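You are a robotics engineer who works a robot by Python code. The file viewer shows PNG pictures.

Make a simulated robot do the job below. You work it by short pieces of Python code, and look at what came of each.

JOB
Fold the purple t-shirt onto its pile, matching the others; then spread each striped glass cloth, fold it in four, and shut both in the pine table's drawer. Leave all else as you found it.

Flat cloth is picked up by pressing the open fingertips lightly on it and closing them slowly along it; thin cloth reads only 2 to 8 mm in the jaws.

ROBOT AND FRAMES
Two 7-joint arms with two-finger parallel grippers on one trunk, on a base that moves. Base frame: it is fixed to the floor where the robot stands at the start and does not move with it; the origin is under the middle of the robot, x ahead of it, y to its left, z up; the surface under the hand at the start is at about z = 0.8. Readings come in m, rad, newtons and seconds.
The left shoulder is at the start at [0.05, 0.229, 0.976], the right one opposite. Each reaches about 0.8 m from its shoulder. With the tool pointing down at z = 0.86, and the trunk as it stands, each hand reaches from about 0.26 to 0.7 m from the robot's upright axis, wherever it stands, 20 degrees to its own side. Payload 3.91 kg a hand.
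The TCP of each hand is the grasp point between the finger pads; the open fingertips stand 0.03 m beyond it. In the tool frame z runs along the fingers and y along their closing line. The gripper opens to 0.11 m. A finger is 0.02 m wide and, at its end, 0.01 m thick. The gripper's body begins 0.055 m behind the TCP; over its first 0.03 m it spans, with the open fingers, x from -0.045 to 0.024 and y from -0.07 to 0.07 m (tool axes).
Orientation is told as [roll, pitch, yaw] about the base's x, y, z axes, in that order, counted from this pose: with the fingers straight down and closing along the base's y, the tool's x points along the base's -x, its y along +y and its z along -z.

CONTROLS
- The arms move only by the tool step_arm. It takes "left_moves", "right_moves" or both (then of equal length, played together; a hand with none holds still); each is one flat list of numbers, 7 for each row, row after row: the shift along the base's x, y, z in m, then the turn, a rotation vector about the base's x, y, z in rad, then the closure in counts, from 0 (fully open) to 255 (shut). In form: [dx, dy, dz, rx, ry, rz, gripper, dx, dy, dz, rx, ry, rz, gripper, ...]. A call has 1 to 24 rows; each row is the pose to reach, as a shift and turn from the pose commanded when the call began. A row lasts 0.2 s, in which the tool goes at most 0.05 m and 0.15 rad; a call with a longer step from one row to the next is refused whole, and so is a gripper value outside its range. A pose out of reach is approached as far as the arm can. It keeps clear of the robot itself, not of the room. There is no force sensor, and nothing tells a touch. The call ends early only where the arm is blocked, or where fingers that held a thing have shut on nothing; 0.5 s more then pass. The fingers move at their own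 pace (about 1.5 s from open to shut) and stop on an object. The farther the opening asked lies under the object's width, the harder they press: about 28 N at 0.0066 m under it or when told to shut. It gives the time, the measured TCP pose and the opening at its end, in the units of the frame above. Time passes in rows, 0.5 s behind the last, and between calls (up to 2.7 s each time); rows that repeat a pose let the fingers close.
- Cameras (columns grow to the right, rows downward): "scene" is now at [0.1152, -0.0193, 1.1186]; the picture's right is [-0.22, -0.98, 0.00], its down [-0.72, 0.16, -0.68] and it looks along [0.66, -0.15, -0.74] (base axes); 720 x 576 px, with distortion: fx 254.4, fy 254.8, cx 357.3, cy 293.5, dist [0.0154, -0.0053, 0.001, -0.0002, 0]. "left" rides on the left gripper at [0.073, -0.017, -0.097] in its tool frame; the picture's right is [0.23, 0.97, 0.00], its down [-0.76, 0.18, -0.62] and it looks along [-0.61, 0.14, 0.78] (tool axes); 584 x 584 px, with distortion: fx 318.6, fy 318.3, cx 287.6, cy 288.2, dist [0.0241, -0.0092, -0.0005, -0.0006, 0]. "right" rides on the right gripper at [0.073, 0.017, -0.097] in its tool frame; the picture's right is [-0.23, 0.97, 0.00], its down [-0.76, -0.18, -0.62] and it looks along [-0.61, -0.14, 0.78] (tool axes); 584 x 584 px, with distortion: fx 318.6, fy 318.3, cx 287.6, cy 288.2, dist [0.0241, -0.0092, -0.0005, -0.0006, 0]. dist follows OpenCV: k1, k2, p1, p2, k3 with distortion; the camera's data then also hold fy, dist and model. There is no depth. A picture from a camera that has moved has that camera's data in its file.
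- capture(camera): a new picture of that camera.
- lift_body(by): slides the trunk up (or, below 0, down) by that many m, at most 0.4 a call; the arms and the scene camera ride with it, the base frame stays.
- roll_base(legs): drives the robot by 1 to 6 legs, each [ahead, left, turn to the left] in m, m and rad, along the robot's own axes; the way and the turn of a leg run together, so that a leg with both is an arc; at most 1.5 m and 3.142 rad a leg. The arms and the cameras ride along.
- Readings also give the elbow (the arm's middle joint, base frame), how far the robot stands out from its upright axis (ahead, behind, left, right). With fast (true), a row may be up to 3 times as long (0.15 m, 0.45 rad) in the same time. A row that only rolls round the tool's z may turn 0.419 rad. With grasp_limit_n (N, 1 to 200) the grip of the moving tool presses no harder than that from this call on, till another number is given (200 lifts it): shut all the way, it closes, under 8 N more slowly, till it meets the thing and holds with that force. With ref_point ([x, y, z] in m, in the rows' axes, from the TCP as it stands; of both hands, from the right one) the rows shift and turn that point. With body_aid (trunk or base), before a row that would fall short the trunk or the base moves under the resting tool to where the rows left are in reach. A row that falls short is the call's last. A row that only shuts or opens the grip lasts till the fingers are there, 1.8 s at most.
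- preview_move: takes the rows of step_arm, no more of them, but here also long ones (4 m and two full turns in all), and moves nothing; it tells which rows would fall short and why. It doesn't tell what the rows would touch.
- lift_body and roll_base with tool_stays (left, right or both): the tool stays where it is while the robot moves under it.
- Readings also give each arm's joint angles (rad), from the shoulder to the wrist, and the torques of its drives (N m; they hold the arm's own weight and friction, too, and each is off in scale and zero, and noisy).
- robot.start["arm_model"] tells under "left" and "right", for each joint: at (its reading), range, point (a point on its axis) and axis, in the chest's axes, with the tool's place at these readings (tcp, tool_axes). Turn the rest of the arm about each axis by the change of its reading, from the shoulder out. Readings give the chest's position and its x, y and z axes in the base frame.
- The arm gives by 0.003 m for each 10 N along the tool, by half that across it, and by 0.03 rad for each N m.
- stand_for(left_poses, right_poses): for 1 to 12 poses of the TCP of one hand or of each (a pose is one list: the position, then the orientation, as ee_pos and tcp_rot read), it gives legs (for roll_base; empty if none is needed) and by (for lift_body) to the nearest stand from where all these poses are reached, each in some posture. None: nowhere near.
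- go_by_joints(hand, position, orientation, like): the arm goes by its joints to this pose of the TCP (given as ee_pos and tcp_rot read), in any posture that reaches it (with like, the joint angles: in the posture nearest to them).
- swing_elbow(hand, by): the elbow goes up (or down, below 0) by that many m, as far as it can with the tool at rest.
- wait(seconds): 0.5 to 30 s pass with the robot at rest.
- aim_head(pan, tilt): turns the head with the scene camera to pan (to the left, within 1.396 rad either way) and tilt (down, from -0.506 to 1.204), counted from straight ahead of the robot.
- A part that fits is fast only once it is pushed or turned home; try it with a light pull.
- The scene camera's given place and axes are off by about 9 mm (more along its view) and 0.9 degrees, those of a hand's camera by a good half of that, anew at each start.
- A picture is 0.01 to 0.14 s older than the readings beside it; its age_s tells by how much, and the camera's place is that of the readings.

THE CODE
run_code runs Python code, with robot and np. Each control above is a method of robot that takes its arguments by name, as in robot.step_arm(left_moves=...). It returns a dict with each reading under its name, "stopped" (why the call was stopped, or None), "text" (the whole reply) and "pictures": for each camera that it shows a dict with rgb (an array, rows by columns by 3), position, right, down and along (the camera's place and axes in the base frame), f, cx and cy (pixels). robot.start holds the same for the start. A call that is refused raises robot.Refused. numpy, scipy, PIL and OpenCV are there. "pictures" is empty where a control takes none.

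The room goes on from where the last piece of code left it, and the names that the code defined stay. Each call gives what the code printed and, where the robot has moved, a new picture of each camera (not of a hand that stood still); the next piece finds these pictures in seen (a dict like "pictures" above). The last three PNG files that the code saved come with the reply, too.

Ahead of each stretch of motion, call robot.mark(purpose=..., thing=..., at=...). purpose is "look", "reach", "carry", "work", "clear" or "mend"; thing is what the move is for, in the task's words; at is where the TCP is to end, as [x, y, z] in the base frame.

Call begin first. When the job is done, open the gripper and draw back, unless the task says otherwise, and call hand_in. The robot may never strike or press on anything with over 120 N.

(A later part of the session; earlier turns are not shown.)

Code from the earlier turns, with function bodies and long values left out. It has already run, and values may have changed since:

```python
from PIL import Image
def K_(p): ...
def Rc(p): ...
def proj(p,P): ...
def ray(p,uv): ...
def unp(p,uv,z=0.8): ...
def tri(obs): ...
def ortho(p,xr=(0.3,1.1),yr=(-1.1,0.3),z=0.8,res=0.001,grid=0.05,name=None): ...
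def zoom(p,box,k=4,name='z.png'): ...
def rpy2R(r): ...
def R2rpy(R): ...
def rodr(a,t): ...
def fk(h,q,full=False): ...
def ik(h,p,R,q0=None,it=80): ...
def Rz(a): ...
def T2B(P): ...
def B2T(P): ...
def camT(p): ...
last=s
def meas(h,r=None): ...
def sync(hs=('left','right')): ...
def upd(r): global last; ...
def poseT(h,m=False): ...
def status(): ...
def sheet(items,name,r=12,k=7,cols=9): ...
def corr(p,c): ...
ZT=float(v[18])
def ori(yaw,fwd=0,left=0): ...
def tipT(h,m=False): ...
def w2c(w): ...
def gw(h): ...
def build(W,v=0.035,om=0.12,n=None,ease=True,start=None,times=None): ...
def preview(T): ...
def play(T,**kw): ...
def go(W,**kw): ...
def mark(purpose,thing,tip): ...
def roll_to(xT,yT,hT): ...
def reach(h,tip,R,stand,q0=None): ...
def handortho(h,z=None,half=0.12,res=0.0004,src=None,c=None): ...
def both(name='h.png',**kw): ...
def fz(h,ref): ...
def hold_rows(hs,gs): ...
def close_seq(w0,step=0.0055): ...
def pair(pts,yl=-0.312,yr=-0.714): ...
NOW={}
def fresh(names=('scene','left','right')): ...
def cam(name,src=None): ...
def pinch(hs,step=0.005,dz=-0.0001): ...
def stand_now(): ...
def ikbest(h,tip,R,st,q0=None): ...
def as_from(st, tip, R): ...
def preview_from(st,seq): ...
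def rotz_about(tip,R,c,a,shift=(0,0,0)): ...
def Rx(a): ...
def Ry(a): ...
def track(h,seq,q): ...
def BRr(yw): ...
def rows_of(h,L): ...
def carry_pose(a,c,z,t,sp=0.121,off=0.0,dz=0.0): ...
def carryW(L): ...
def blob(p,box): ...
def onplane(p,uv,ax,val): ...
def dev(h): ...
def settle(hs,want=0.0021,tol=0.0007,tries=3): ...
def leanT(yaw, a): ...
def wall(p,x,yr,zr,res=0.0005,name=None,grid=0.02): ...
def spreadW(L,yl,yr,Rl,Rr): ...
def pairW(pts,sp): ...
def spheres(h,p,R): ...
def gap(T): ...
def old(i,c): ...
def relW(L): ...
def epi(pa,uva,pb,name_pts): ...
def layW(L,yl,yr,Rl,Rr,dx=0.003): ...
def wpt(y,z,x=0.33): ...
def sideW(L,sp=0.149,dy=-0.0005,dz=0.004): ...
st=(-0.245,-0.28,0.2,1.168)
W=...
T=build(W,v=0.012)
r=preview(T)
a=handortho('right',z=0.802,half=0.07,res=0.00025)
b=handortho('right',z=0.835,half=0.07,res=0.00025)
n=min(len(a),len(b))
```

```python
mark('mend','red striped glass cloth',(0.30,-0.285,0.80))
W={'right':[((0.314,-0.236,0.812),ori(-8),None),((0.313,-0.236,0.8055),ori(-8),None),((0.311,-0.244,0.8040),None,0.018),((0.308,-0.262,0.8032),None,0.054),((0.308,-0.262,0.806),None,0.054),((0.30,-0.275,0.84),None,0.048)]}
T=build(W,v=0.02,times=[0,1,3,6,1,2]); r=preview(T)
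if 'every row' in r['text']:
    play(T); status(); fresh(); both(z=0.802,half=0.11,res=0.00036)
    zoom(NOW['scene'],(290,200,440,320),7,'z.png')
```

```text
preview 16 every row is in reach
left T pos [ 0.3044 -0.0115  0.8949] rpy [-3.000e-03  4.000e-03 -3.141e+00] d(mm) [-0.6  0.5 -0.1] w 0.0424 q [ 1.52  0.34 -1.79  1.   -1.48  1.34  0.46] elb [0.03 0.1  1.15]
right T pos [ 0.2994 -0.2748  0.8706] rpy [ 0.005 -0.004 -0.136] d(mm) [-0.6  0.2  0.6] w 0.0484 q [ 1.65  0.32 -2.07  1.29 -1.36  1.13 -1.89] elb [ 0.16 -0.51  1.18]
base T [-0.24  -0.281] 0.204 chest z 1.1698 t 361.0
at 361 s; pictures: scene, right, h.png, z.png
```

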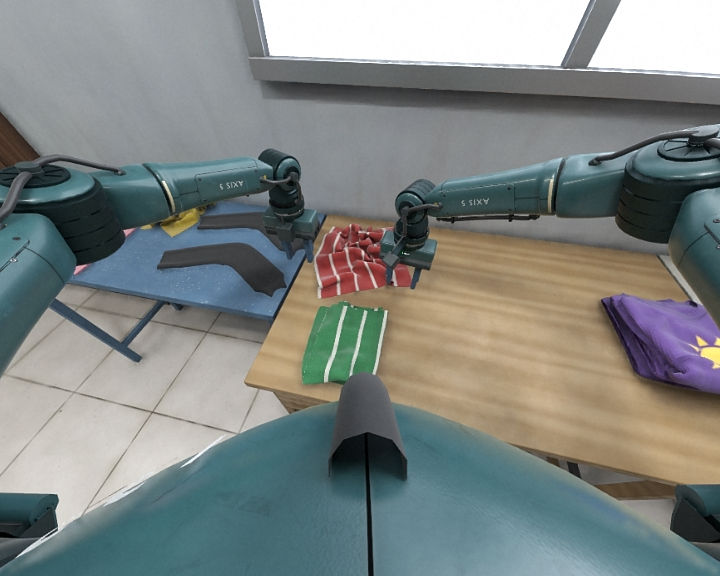

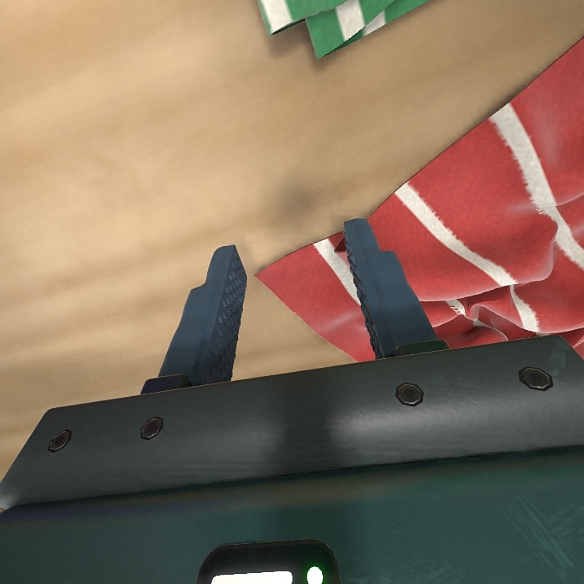

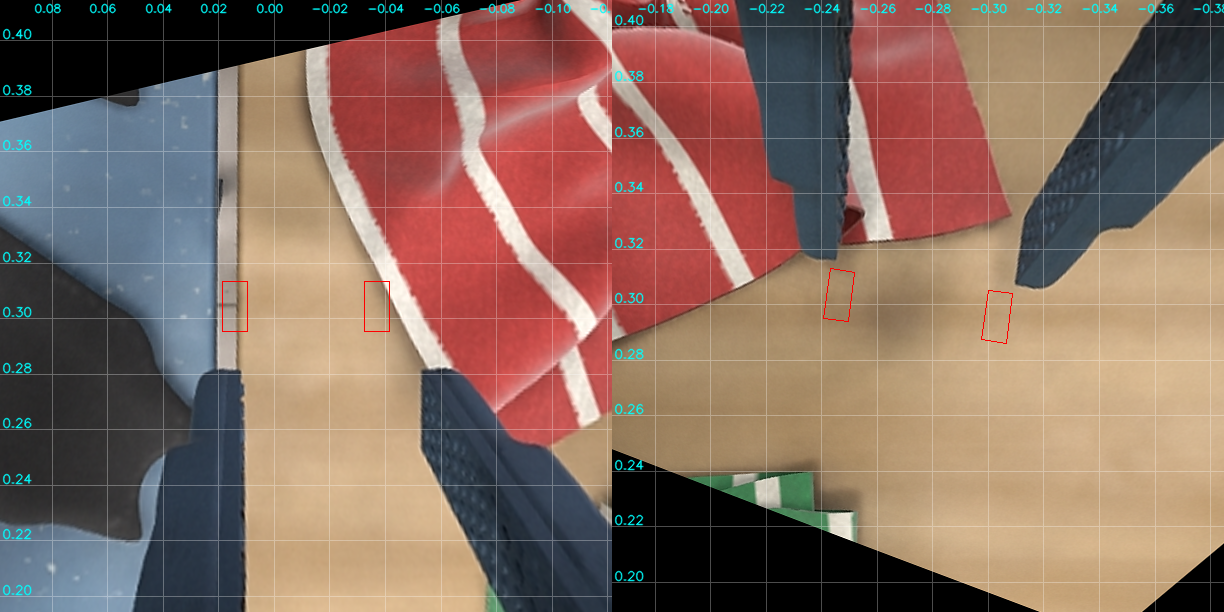

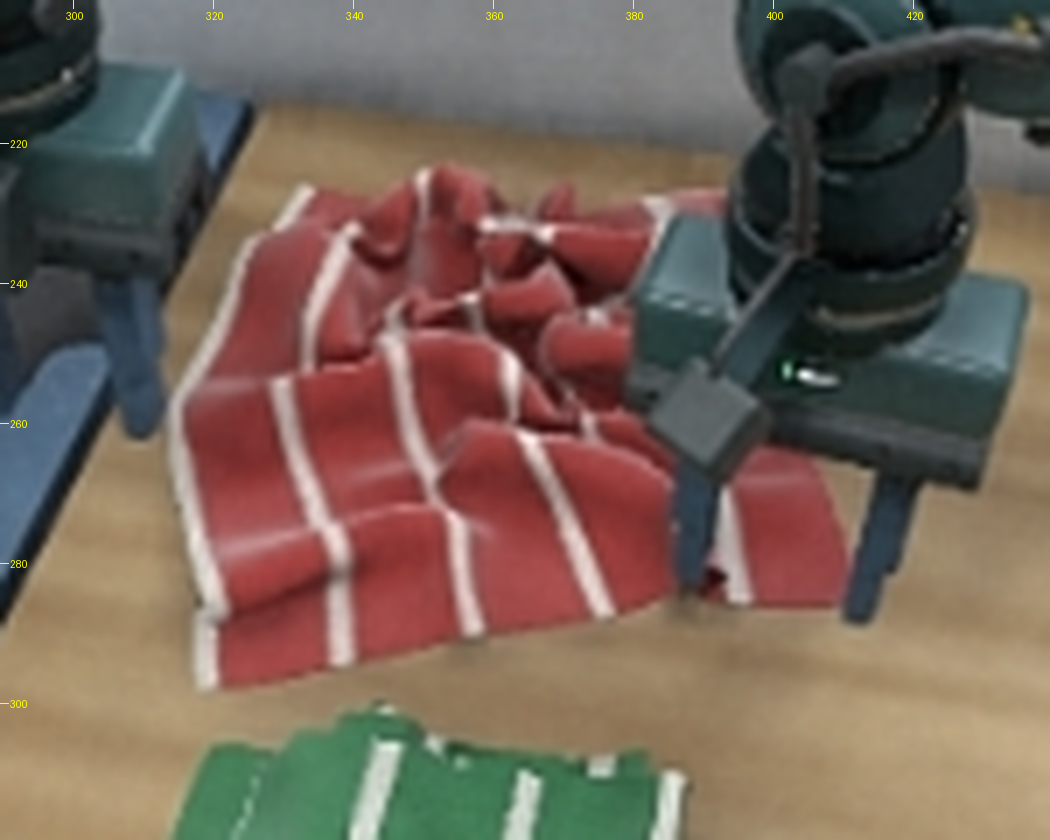

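```python
W={'left':[((0.275,-0.06,0.86),ori(192),0.046),((0.252,-0.10,0.835),ori(200),0.046)],
   'right':[((0.335,-0.283,0.845),ori(-42),0.048),((0.361,-0.2875,0.828),ori(-73),0.048)]}
T=build(W,v=0.03,om=0.14); r=preview(T); print(gap(T))
if 'every row' in r['text'] and gap(T).min()>0.005:
    mark('reach','red striped glass cloth',(0.361,-0.2875,0.80))
    play(T); status(); fresh(); both(z=0.802,half=0.09,res=0.0003)
    zoom(NOW['scene'],(280,200,440,330),7,'z.png')
```

```text
preview 10 every row is in reach
[0.113 0.108 0.086 0.066 0.05  0.041 0.039 0.044 0.052 0.056]
left T pos [ 0.2512 -0.0993  0.8649] rpy [ 0.     0.    -2.796] d(mm) [-0.8  0.7 -0.1] w 0.0456 q [ 1.49  0.32 -1.84  1.3  -1.56  1.27  1.13] elb [0.04 0.09 1.14]
right T pos [ 0.3613 -0.2874  0.8581] rpy [-0.002 -0.002 -1.274] d(mm) [0.3 0.1 0.1] w 0.0484 q [ 1.57  0.2  -2.1   0.9  -1.22  1.16 -1.04] elb [ 0.16 -0.48  1.16]
base T [-0.24  -0.281] 0.204 chest z 1.1722 t 363.2
at 363 s; pictures: scene, right, left, h.png, z.png
```

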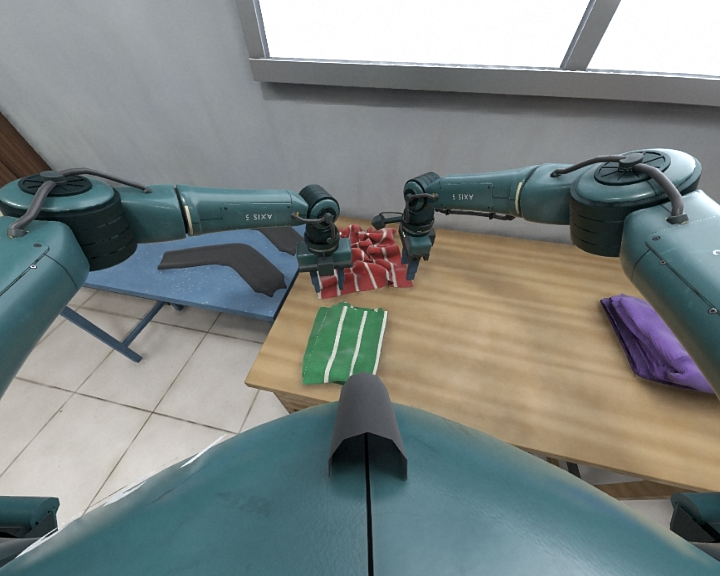

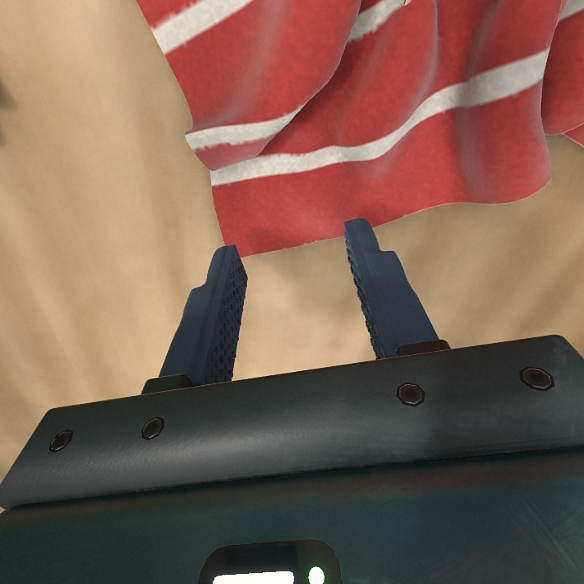

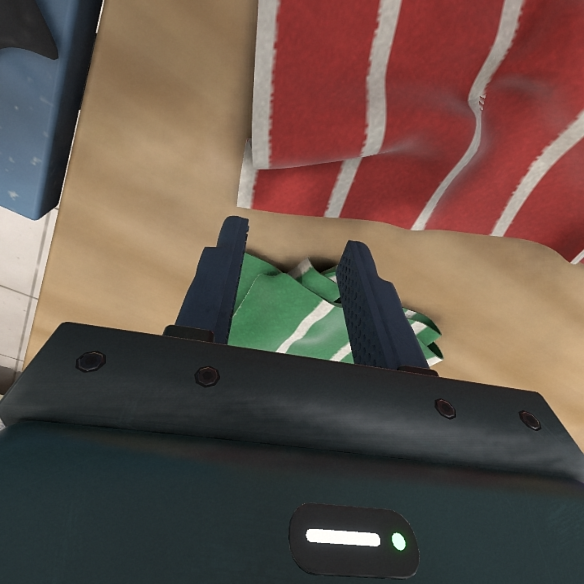

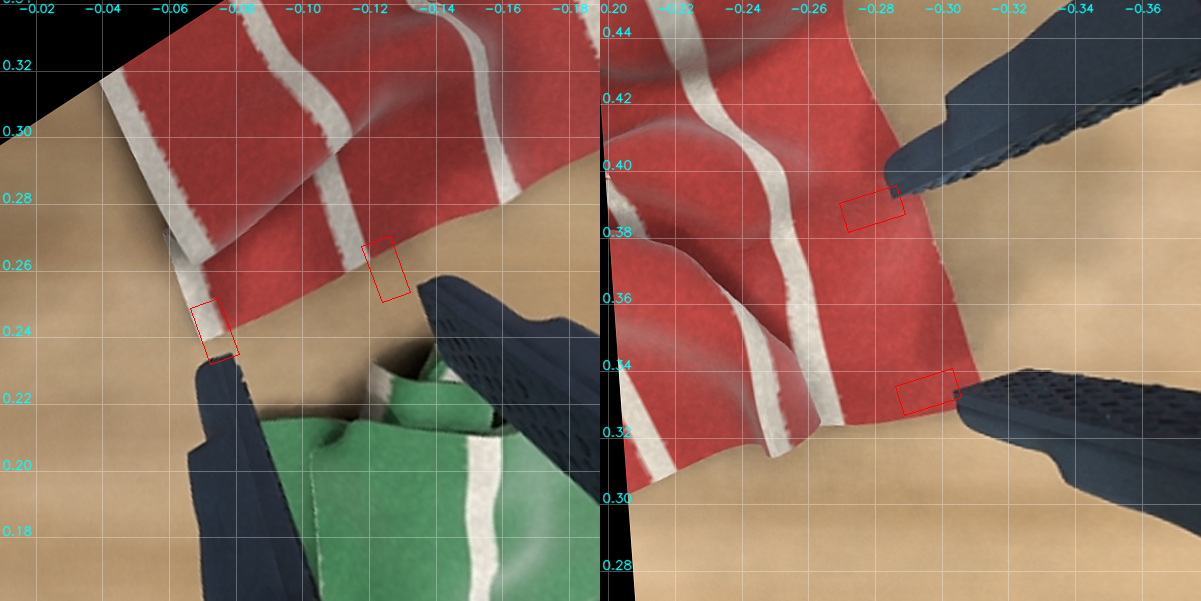

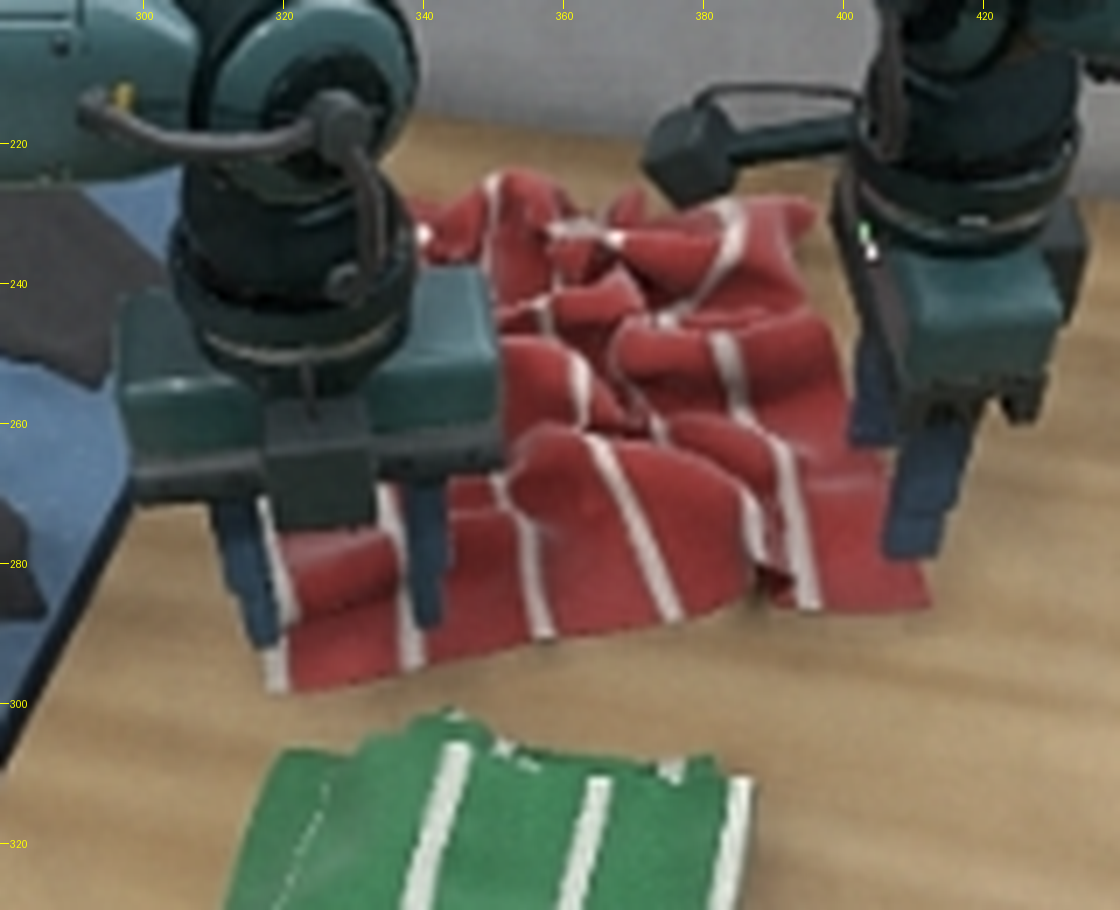

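```python
W={'left':[((0.2615,-0.0985,0.811),ori(205),0.048),((0.2615,-0.0985,0.7970),ori(205),0.048)],
   'right':[((0.3645,-0.290,0.813),ori(-72),0.048),((0.3645,-0.290,0.8012),ori(-72),0.048)]}
T=build(W,v=0.013); print(gap(T)); r=preview(T)
if 'every row' in r['text']:
    play(T); settle(['left','right'],want=0.003,tol=0.001)
    pinch(['left','right'],step=0.004); status(); fresh()
```

```text
[0.055 0.053 0.052 0.052 0.053]
preview 5 every row is in reach
dev {'left': np.float64(2.8), 'right': np.float64(2.1)}
left T pos [ 0.2616 -0.0983  0.8297] rpy [ 2.000e-03  2.000e-03 -2.702e+00] d(mm) [0.1 0.2 3.6] w 0.004 q [ 1.42  0.26 -1.85  1.18 -1.58  1.22  1.17] elb [0.04 0.08 1.12]
right T pos [ 0.3645 -0.2889  0.8333] rpy [ 0.007  0.002 -1.255] d(mm) [0.  1.1 3. ] w 0.0088 q [ 1.51  0.18 -2.1   0.83 -1.23  1.13 -1.09] elb [ 0.16 -0.47  1.14]
base T [-0.24  -0.281] 0.204 chest z 1.172 t 373.5
at 374 s; pictures: scene, right, left
```

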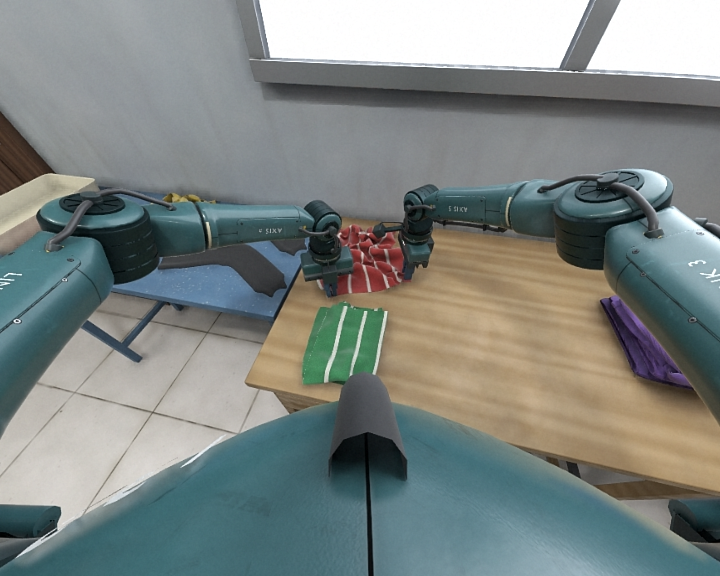

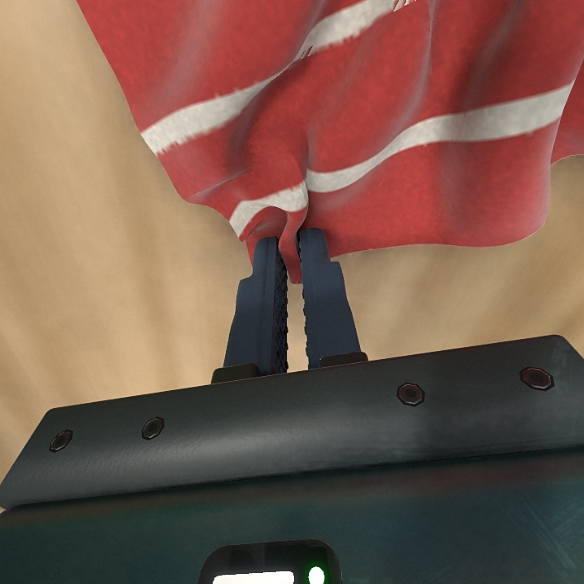

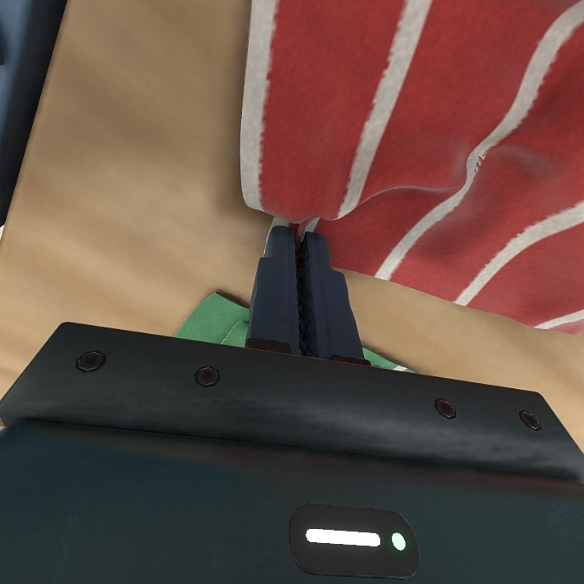

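```python
A=Rz(0.204); B0=np.array([-0.24,-0.281,0])
def rel(x,y,z): return B0+A@np.array([x,y,z])
def Rr(yaw,f): return A@ori(yaw,f)
W={'left':[((0.264,-0.099,0.845),ori(204,2),None),((0.32,-0.112,0.99),Rr(186,15),None),(rel(0.63,0.022,1.13),Rr(180,28),None),(rel(0.665,0.022,1.225),Rr(180,38),None)],
   'right':[((0.366,-0.294,0.848),ori(-73,2),None),((0.405,-0.332,0.993),Rr(-87,15),None),(rel(0.655,-0.218,1.133),Rr(-90,28),None),(rel(0.69,-0.220,1.228),Rr(-90,38),None)]}
T=build(W,v=0.03); r=preview(T); print(gap(T).min())
print(np.round([np.linalg.norm((a[0]+0.03*a[1][:,2])-(b[0]+0.03*b[1][:,2])) for a,b in zip(T['left'],T['right'])],3))
if 'every row' in r['text']:
    mark('work','red striped glass cloth',rel(0.665,0.022,1.225))
    play(T); status(); fresh(); zoom(NOW['scene'],(320,20,520,260),4,'z.png')
```

```text
preview 17 every row is in reach
0.053
[0.218 0.22  0.222 0.225 0.228 0.232 0.235 0.237 0.239 0.24  0.241 0.241
 0.241 0.242 0.243 0.243 0.243]
left T pos [ 0.3889 -0.1284  1.2489] rpy [ 0.     0.663 -2.937] d(mm) [0.3 0.  0.3] w 0.0024 q [ 2.04  0.03 -1.64  0.82 -1.66  1.39  0.8 ] elb [ 0.03 -0.    1.31]
right T pos [ 0.4621 -0.3597  1.2521] rpy [ 0.662  0.    -1.368] d(mm) [-0.1  0.7  0.5] w 0.0028 q [ 2.18  0.41 -1.99  0.95 -1.34  1.19 -1.07] elb [ 0.11 -0.55  1.33]
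base T [-0.24  -0.281] 0.204 chest z 1.169 t 377.5
at 378 s; pictures: scene, right, left, z.png
```

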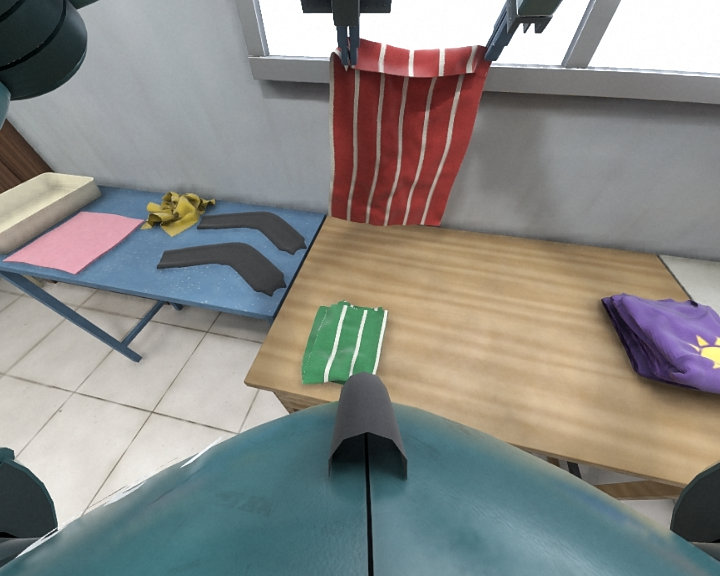

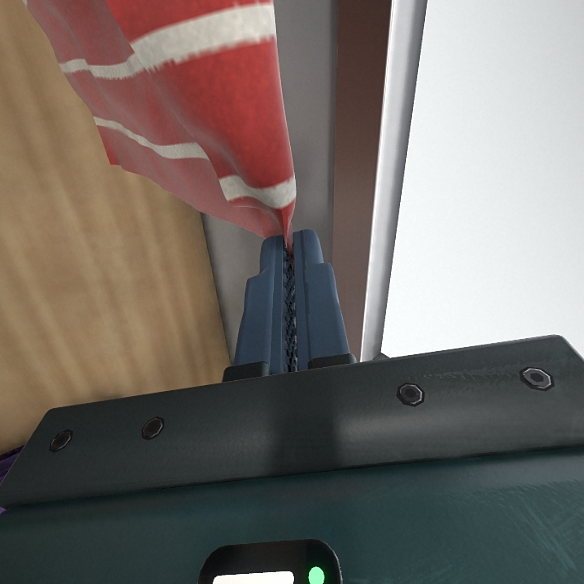

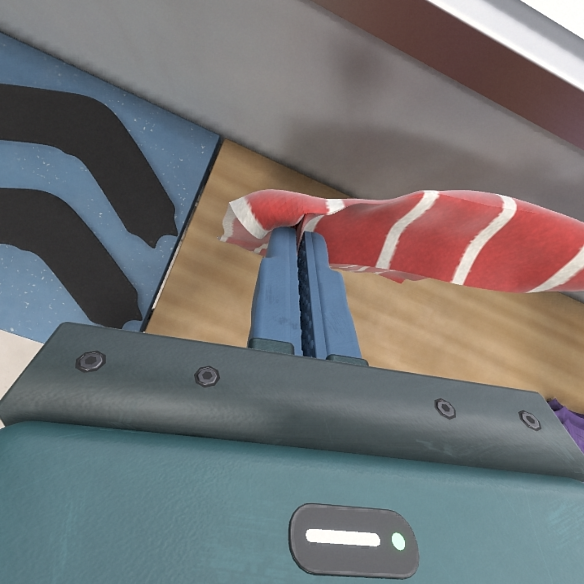

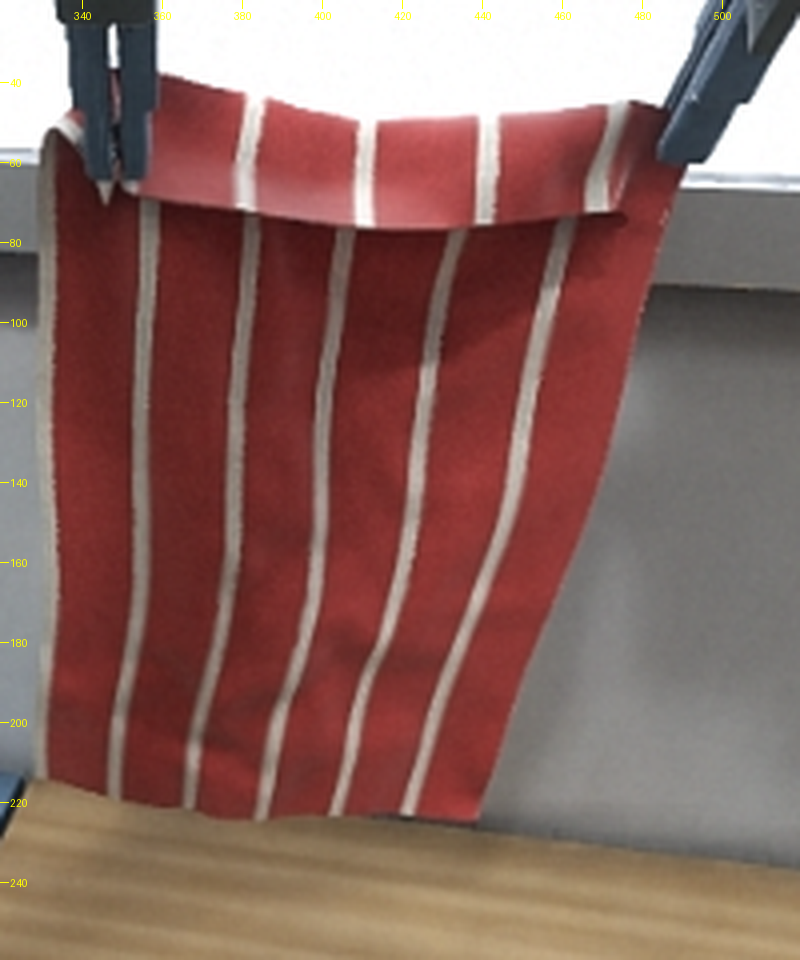

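```python
mark('work','red striped glass cloth',(0.055,-0.328,0.825))
upd(robot.roll_base(legs=[roll_to(-0.262,-0.35,0.0)])); sync(); status(); print(tipT('left'),tipT('right'))
def layR(L,yl,yr):
    return {'left':[((x,yl,z),ori(180,f),None) for x,z,f,k in L],'right':[((x+0.022+0.016*k,yr,z+0.003+0.004*k),ori(-90,f),None) for x,z,f,k in L]}
L=[(0.455,1.195,46,0),(0.467,1.155,48,0),(0.43,1.118,44,0),(0.355,1.068,36,0.1),(0.27,1.0,26,0.3),(0.18,0.92,15,0.6),(0.105,0.855,6,0.85),(0.052,0.826,1,1)]
T=build(layR(L,-0.328,-0.574),v=0.026); r=preview(T); print(gap(T).min())
if 'every row' in r['text']:
    play(T); status(); fresh()
    ortho(cam('scene'),xr=(-0.02,0.56),yr=(-0.68,-0.18),z=ZT+.002,res=.0006,name='o.png')
```

```text
left T pos [ 0.3896 -0.3294  1.2487] rpy [ 0.     0.661 -3.141] d(mm) [0. 0. 0.] w 0.0024 q [ 2.04  0.03 -1.64  0.82 -1.66  1.39  0.8 ] elb [ 0.07 -0.13  1.31]
right T pos [ 0.4143 -0.5711  1.2519] rpy [ 0.661  0.    -1.572] d(mm) [0. 0. 0.] w 0.0028 q [ 2.18  0.41 -1.99  0.95 -1.34  1.19 -1.07] elb [ 0.03 -0.69  1.33]
base T [-0.26  -0.351] 0.0 chest z 1.1692 t 379.2
[ 0.4080663  -0.32938324  1.22501864] [ 0.43270267 -0.57110358  1.22821864]
preview 26 every row is in reach
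0.068
left T pos [ 0.0516 -0.3273  0.8566] rpy [ 0.     0.019 -3.141] d(mm) [0.1 0.7 0.6] w 0.0024 q [ 1.53  0.3  -1.96  2.04 -1.81  1.24  1.79] elb [ 0.09 -0.05  1.15]
right T pos [ 0.0889 -0.5735  0.8628] rpy [ 0.017  0.005 -1.571] d(mm) [-0.6  0.5 -0.2] w 0.0028 q [ 1.73  0.95 -2.18  2.17 -1.8   1.11 -0.33] elb [-0.02 -0.82  1.19]
base T [-0.26  -0.351] 0.0 chest z 1.168 t 385.9
at 386 s; pictures: scene, right, left, o.png
```

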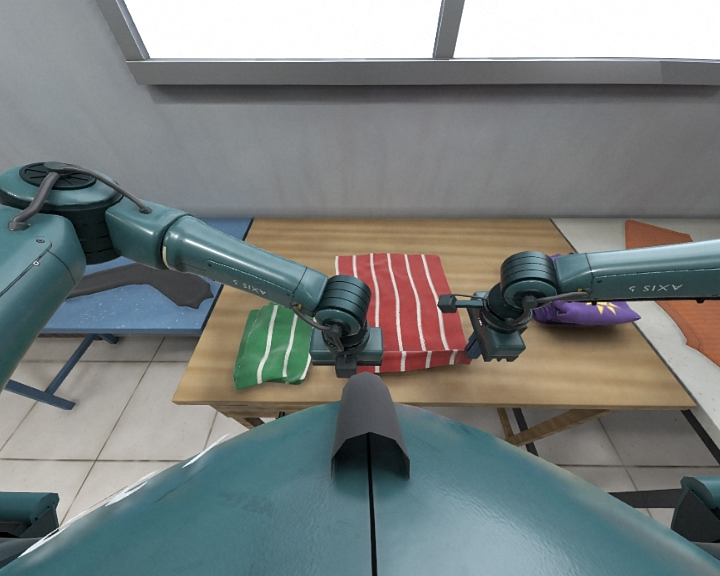

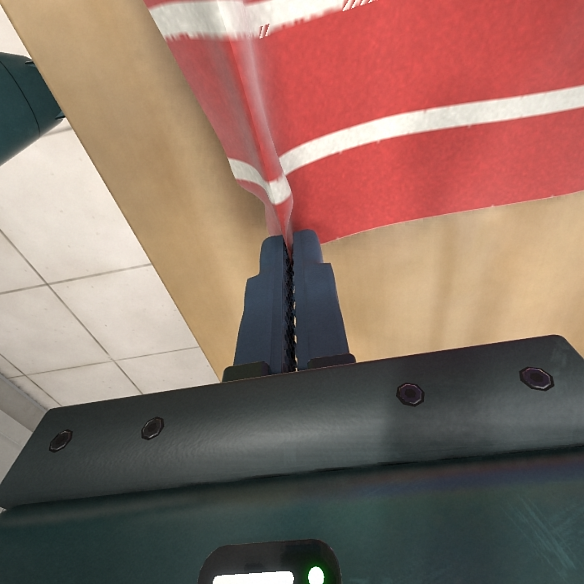

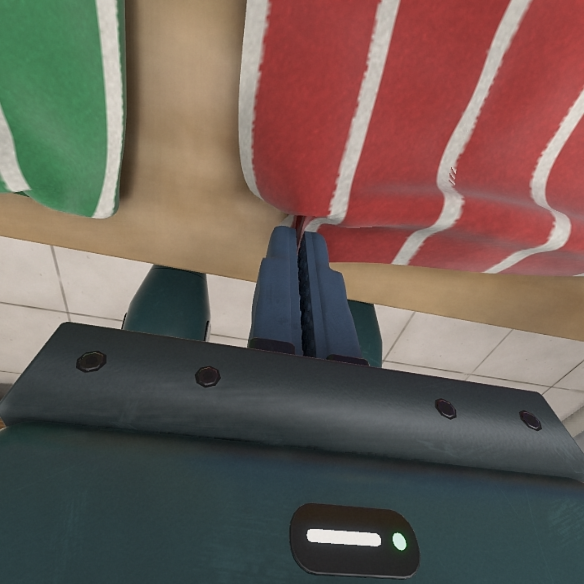

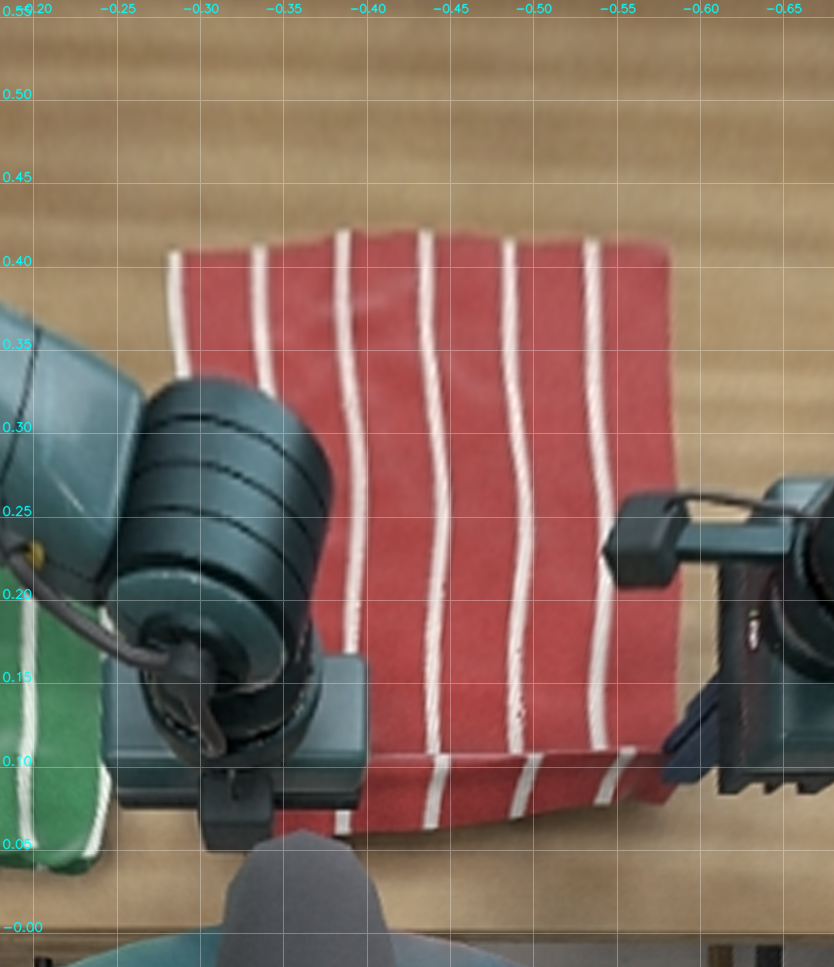

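```python
W={'left':[((0.040,-0.328,0.815),ori(180),None),((0.034,-0.328,0.8003),ori(180),None),((0.034,-0.310,0.8000),None,0.04),((0.034,-0.310,0.802),None,0.04),((0.036,-0.310,0.84),None,0.042)],
   'right':[((0.081,-0.574,0.822),ori(-90),None),((0.080,-0.574,0.8050),ori(-90),None),((0.056,-0.574,0.8035),None,0.046),((0.056,-0.574,0.8055),None,0.046),((0.058,-0.574,0.843),None,0.046)]}
T=build(W,v=0.03,times=[1.5,2,6,1.5,1.5]); r=preview(T); print(gap(T).min())
if 'every row' in r['text']:
    play(T); status(); fresh()
    ortho(cam('scene'),xr=(-0.02,0.50),yr=(-0.68,-0.18),z=ZT+.002,res=.0006,name='o.png')
```

```text
preview 14 every row is in reach
0.082
left T pos [ 0.0362 -0.3089  0.8705] rpy [ 0.005  0.    -3.139] d(mm) [0.2 1.1 0.5] w 0.0396 q [ 1.56  0.36 -1.96  2.14 -1.79  1.25  1.81] elb [ 0.08 -0.03  1.16]
right T pos [ 0.0579 -0.5744  0.8731] rpy [ 0.003  0.002 -1.569] d(mm) [-0.1 -0.4  0.1] w 0.0456 q [ 1.67  1.03 -2.1   2.28 -1.84  1.2  -0.29] elb [-0.04 -0.84  1.18]
base T [-0.26  -0.351] 0.0 chest z 1.1692 t 389.2
at 389 s; pictures: scene, right, left, o.png
```

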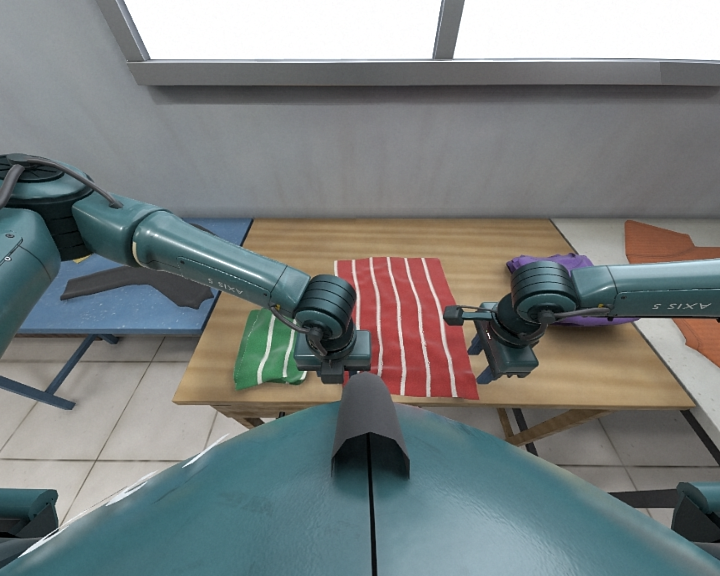

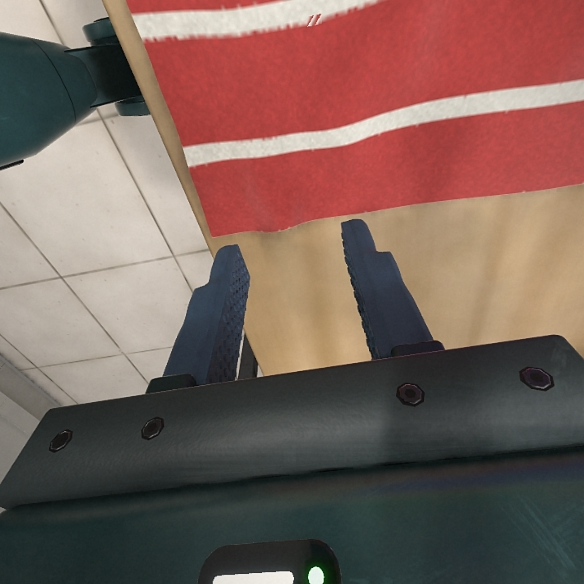

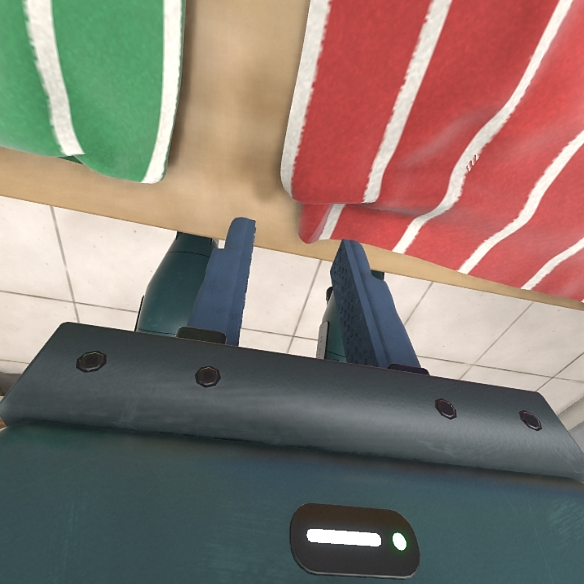

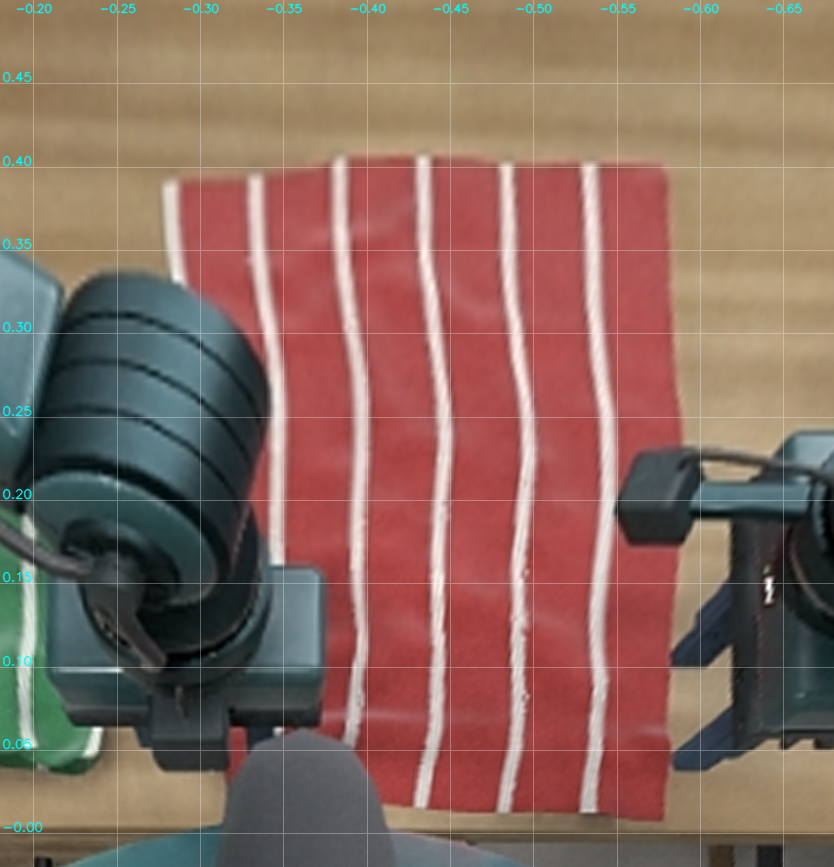

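```python
zoom(NOW['left'],(250,100,450,280),5,'z.png')
W={'left':[((0.12,-0.305,0.872),ori(135),0.046),((0.208,-0.303,0.828),ori(90),0.046)],
   'right':[((0.13,-0.58,0.86),ori(-90),0.046),((0.207,-0.583,0.831),ori(-90),0.046)]}
T=build(W,v=0.035,om=0.14); r=preview(T); print(gap(T).min())
if 'every row' in r['text']:
    mark('reach','red striped glass cloth',(0.208,-0.303,0.80))
    play(T)
status(); fresh(); both(z=ZT+.002,half=0.09,res=0.0003)
ortho(cam('scene'),xr=(-0.02,0.48),yr=(-0.68,-0.18),z=ZT+.002,res=.0005,name='o.png')
```

```text
preview 13 every row is in reach
0.058
left T pos [ 0.2078 -0.3024  0.8588] rpy [0.003 0.    1.569] d(mm) [-0.2  0.6  0.8] w 0.0456 q [ 1.53  0.3  -1.92  1.49 -1.58  1.21 -0.37] elb [ 0.09 -0.05  1.15]
right T pos [ 0.2067 -0.5827  0.8611] rpy [-0.002  0.002 -1.569] d(mm) [-0.3  0.3  0.1] w 0.0456 q [ 1.6   0.78 -2.01  1.68 -1.59  1.16 -0.68] elb [ 0.02 -0.78  1.17]
base T [-0.26  -0.351] 0.0 chest z 1.1741 t 392.3
at 392 s; pictures: scene, right, left, z.png, h.png, o.png
```

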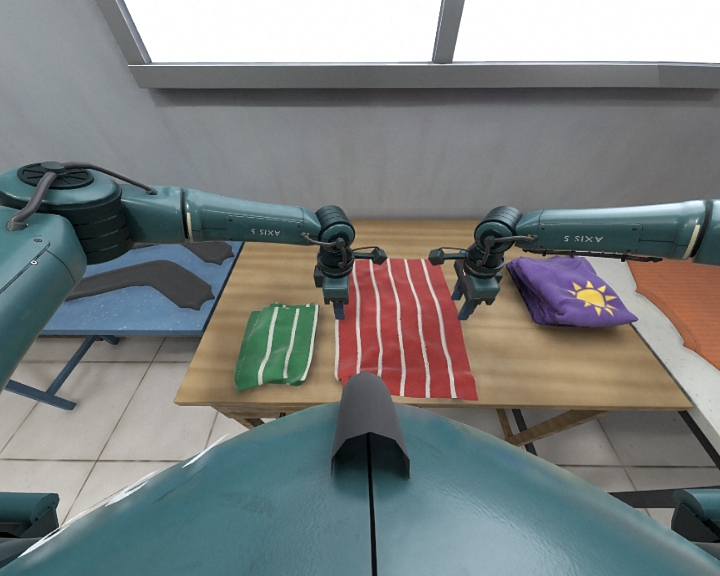

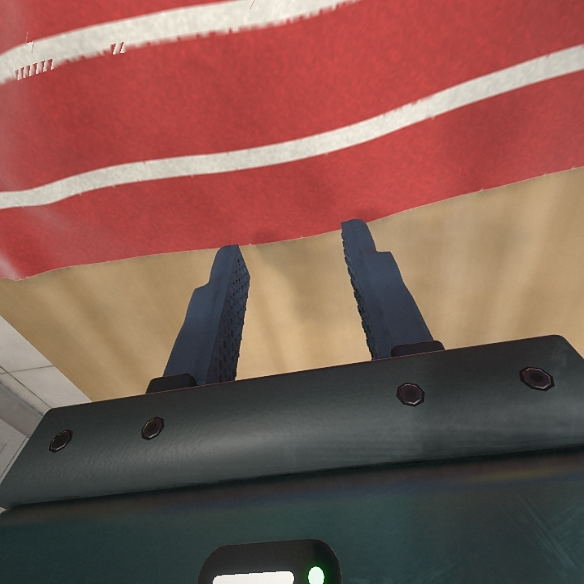

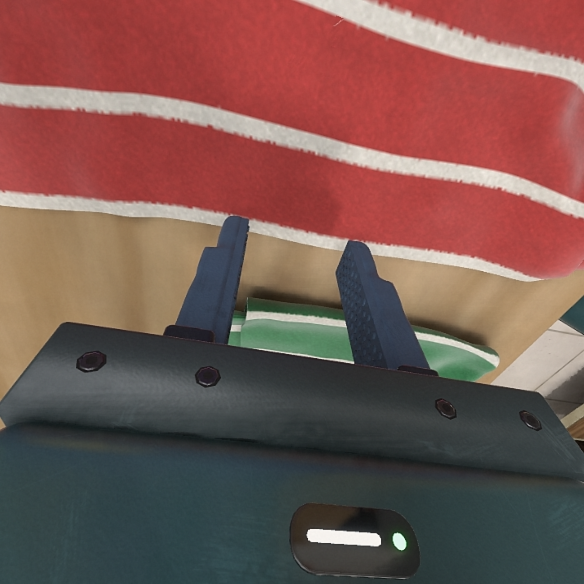

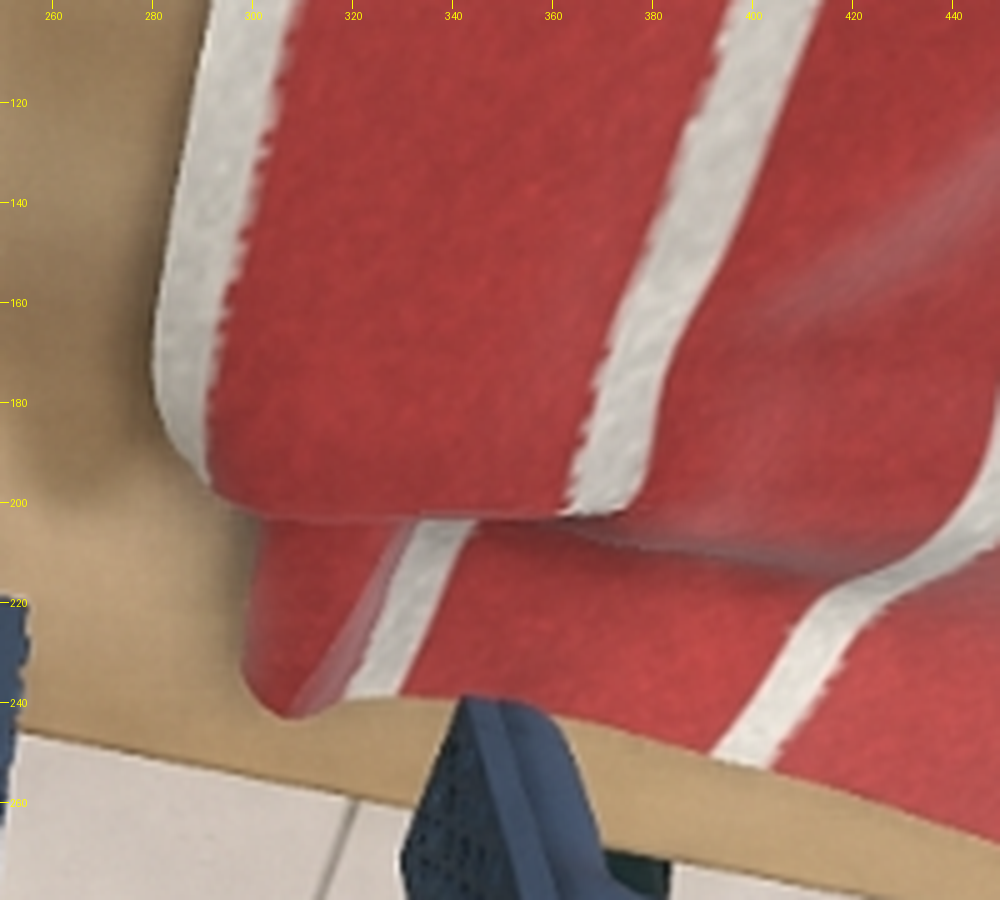

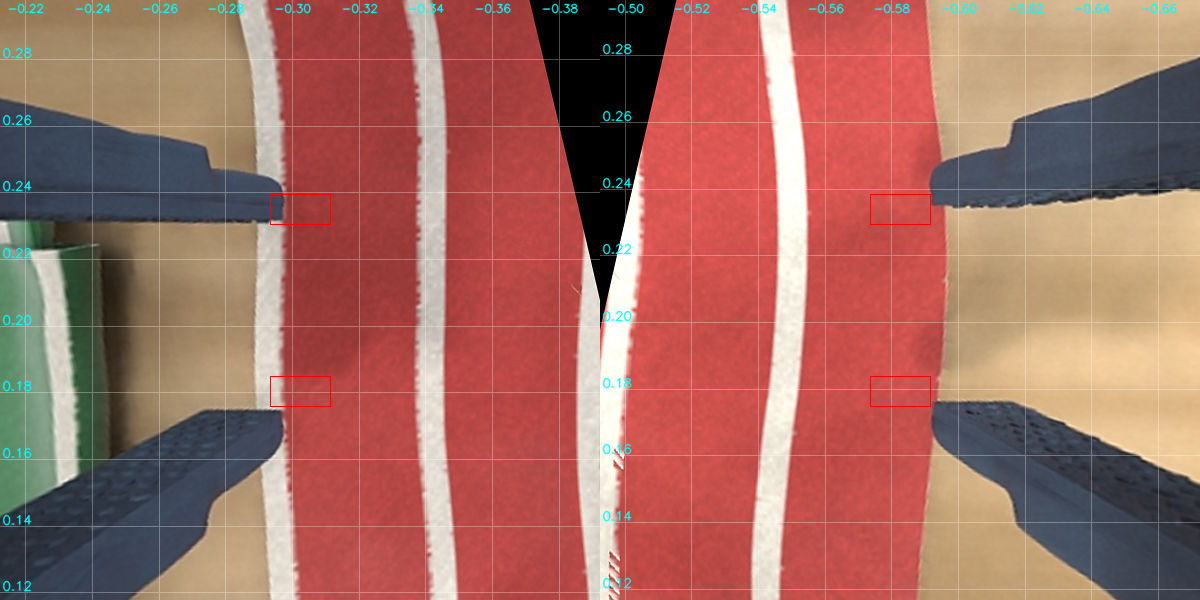

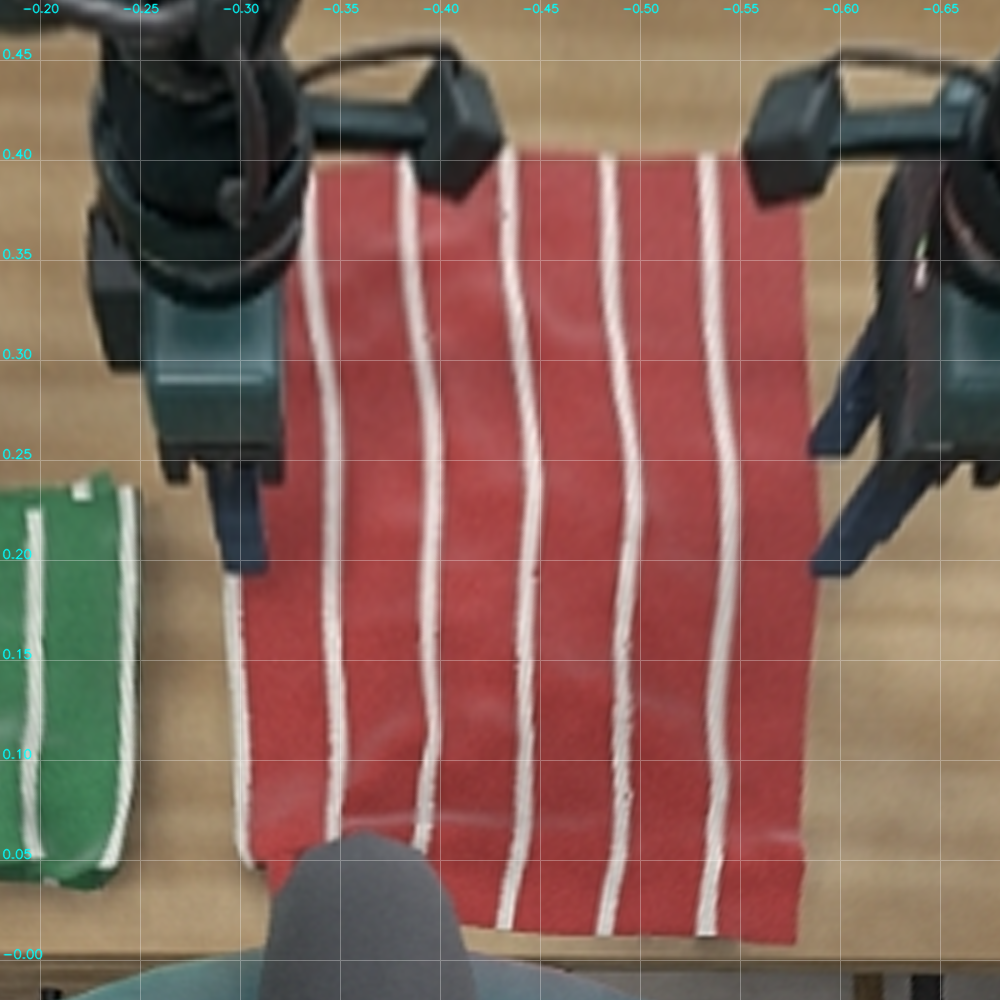

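```python
W={'left':[((0.208,-0.302,0.809),None,None),((0.208,-0.302,0.7970),None,None)],
   'right':[((0.207,-0.5825,0.812),None,None),((0.207,-0.5825,0.8012),None,None)]}
go(W,v=0.014)
settle(['left','right'],want=0.003,tol=0.0011)
mark('work','red striped glass cloth',(0.086,-0.288,0.809))
pinch(['left','right'],step=0.004); status()
if min(last['left_grip_width'],last['right_grip_width'])>0.0015:
    W=pairW([(0.211,-0.442,0.84,2),(0.25,-0.437,0.935,13),(0.325,-0.43,1.008,26)],0.282)
    T=build(W,v=0.027); r=preview(T)
    if 'every row' in r['text']: play(T); status()
fresh(); wall(cam('scene'),0.32,(-0.64,-0.2),(0.76,1.08),res=0.0005,name='o.png')
```

```text
dev {'left': np.float64(3.0), 'right': np.float64(3.2)}
left T pos [ 0.2082 -0.3014  0.8299] rpy [-0.002  0.005  1.568] d(mm) [0.2 0.6 3.8] w 0.0024 q [ 1.47  0.29 -1.94  1.45 -1.62  1.16 -0.38] elb [ 0.09 -0.05  1.14]
right T pos [ 0.2073 -0.582   0.8345] rpy [ 0.007 -0.002 -1.567] d(mm) [0.3 0.5 4.2] w 0.0024 q [ 1.54  0.76 -2.02  1.64 -1.63  1.1  -0.67] elb [ 0.02 -0.78  1.16]
base T [-0.26  -0.351] 0.0 chest z 1.174 t 397.9
preview 11 every row is in reach
left T pos [ 0.312  -0.2883  1.0352] rpy [-0.457 -0.004  1.567] d(mm) [0.1 0.7 0.2] w 0.0024 q [ 1.83  0.36 -1.83  1.51 -1.75  1.24 -0.36] elb [ 0.08 -0.03  1.24]
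right T pos [ 0.3116 -0.5705  1.038 ] rpy [ 0.455 -0.006 -1.569] d(mm) [-0.2  0.5  0. ] w 0.0024 q [ 1.86  0.77 -1.86  1.66 -1.74  1.18 -0.64] elb [ 0.01 -0.78  1.23]
base T [-0.26  -0.351] 0.0 chest z 1.174 t 401.2
at 401 s; pictures: scene, right, left, o.png
```

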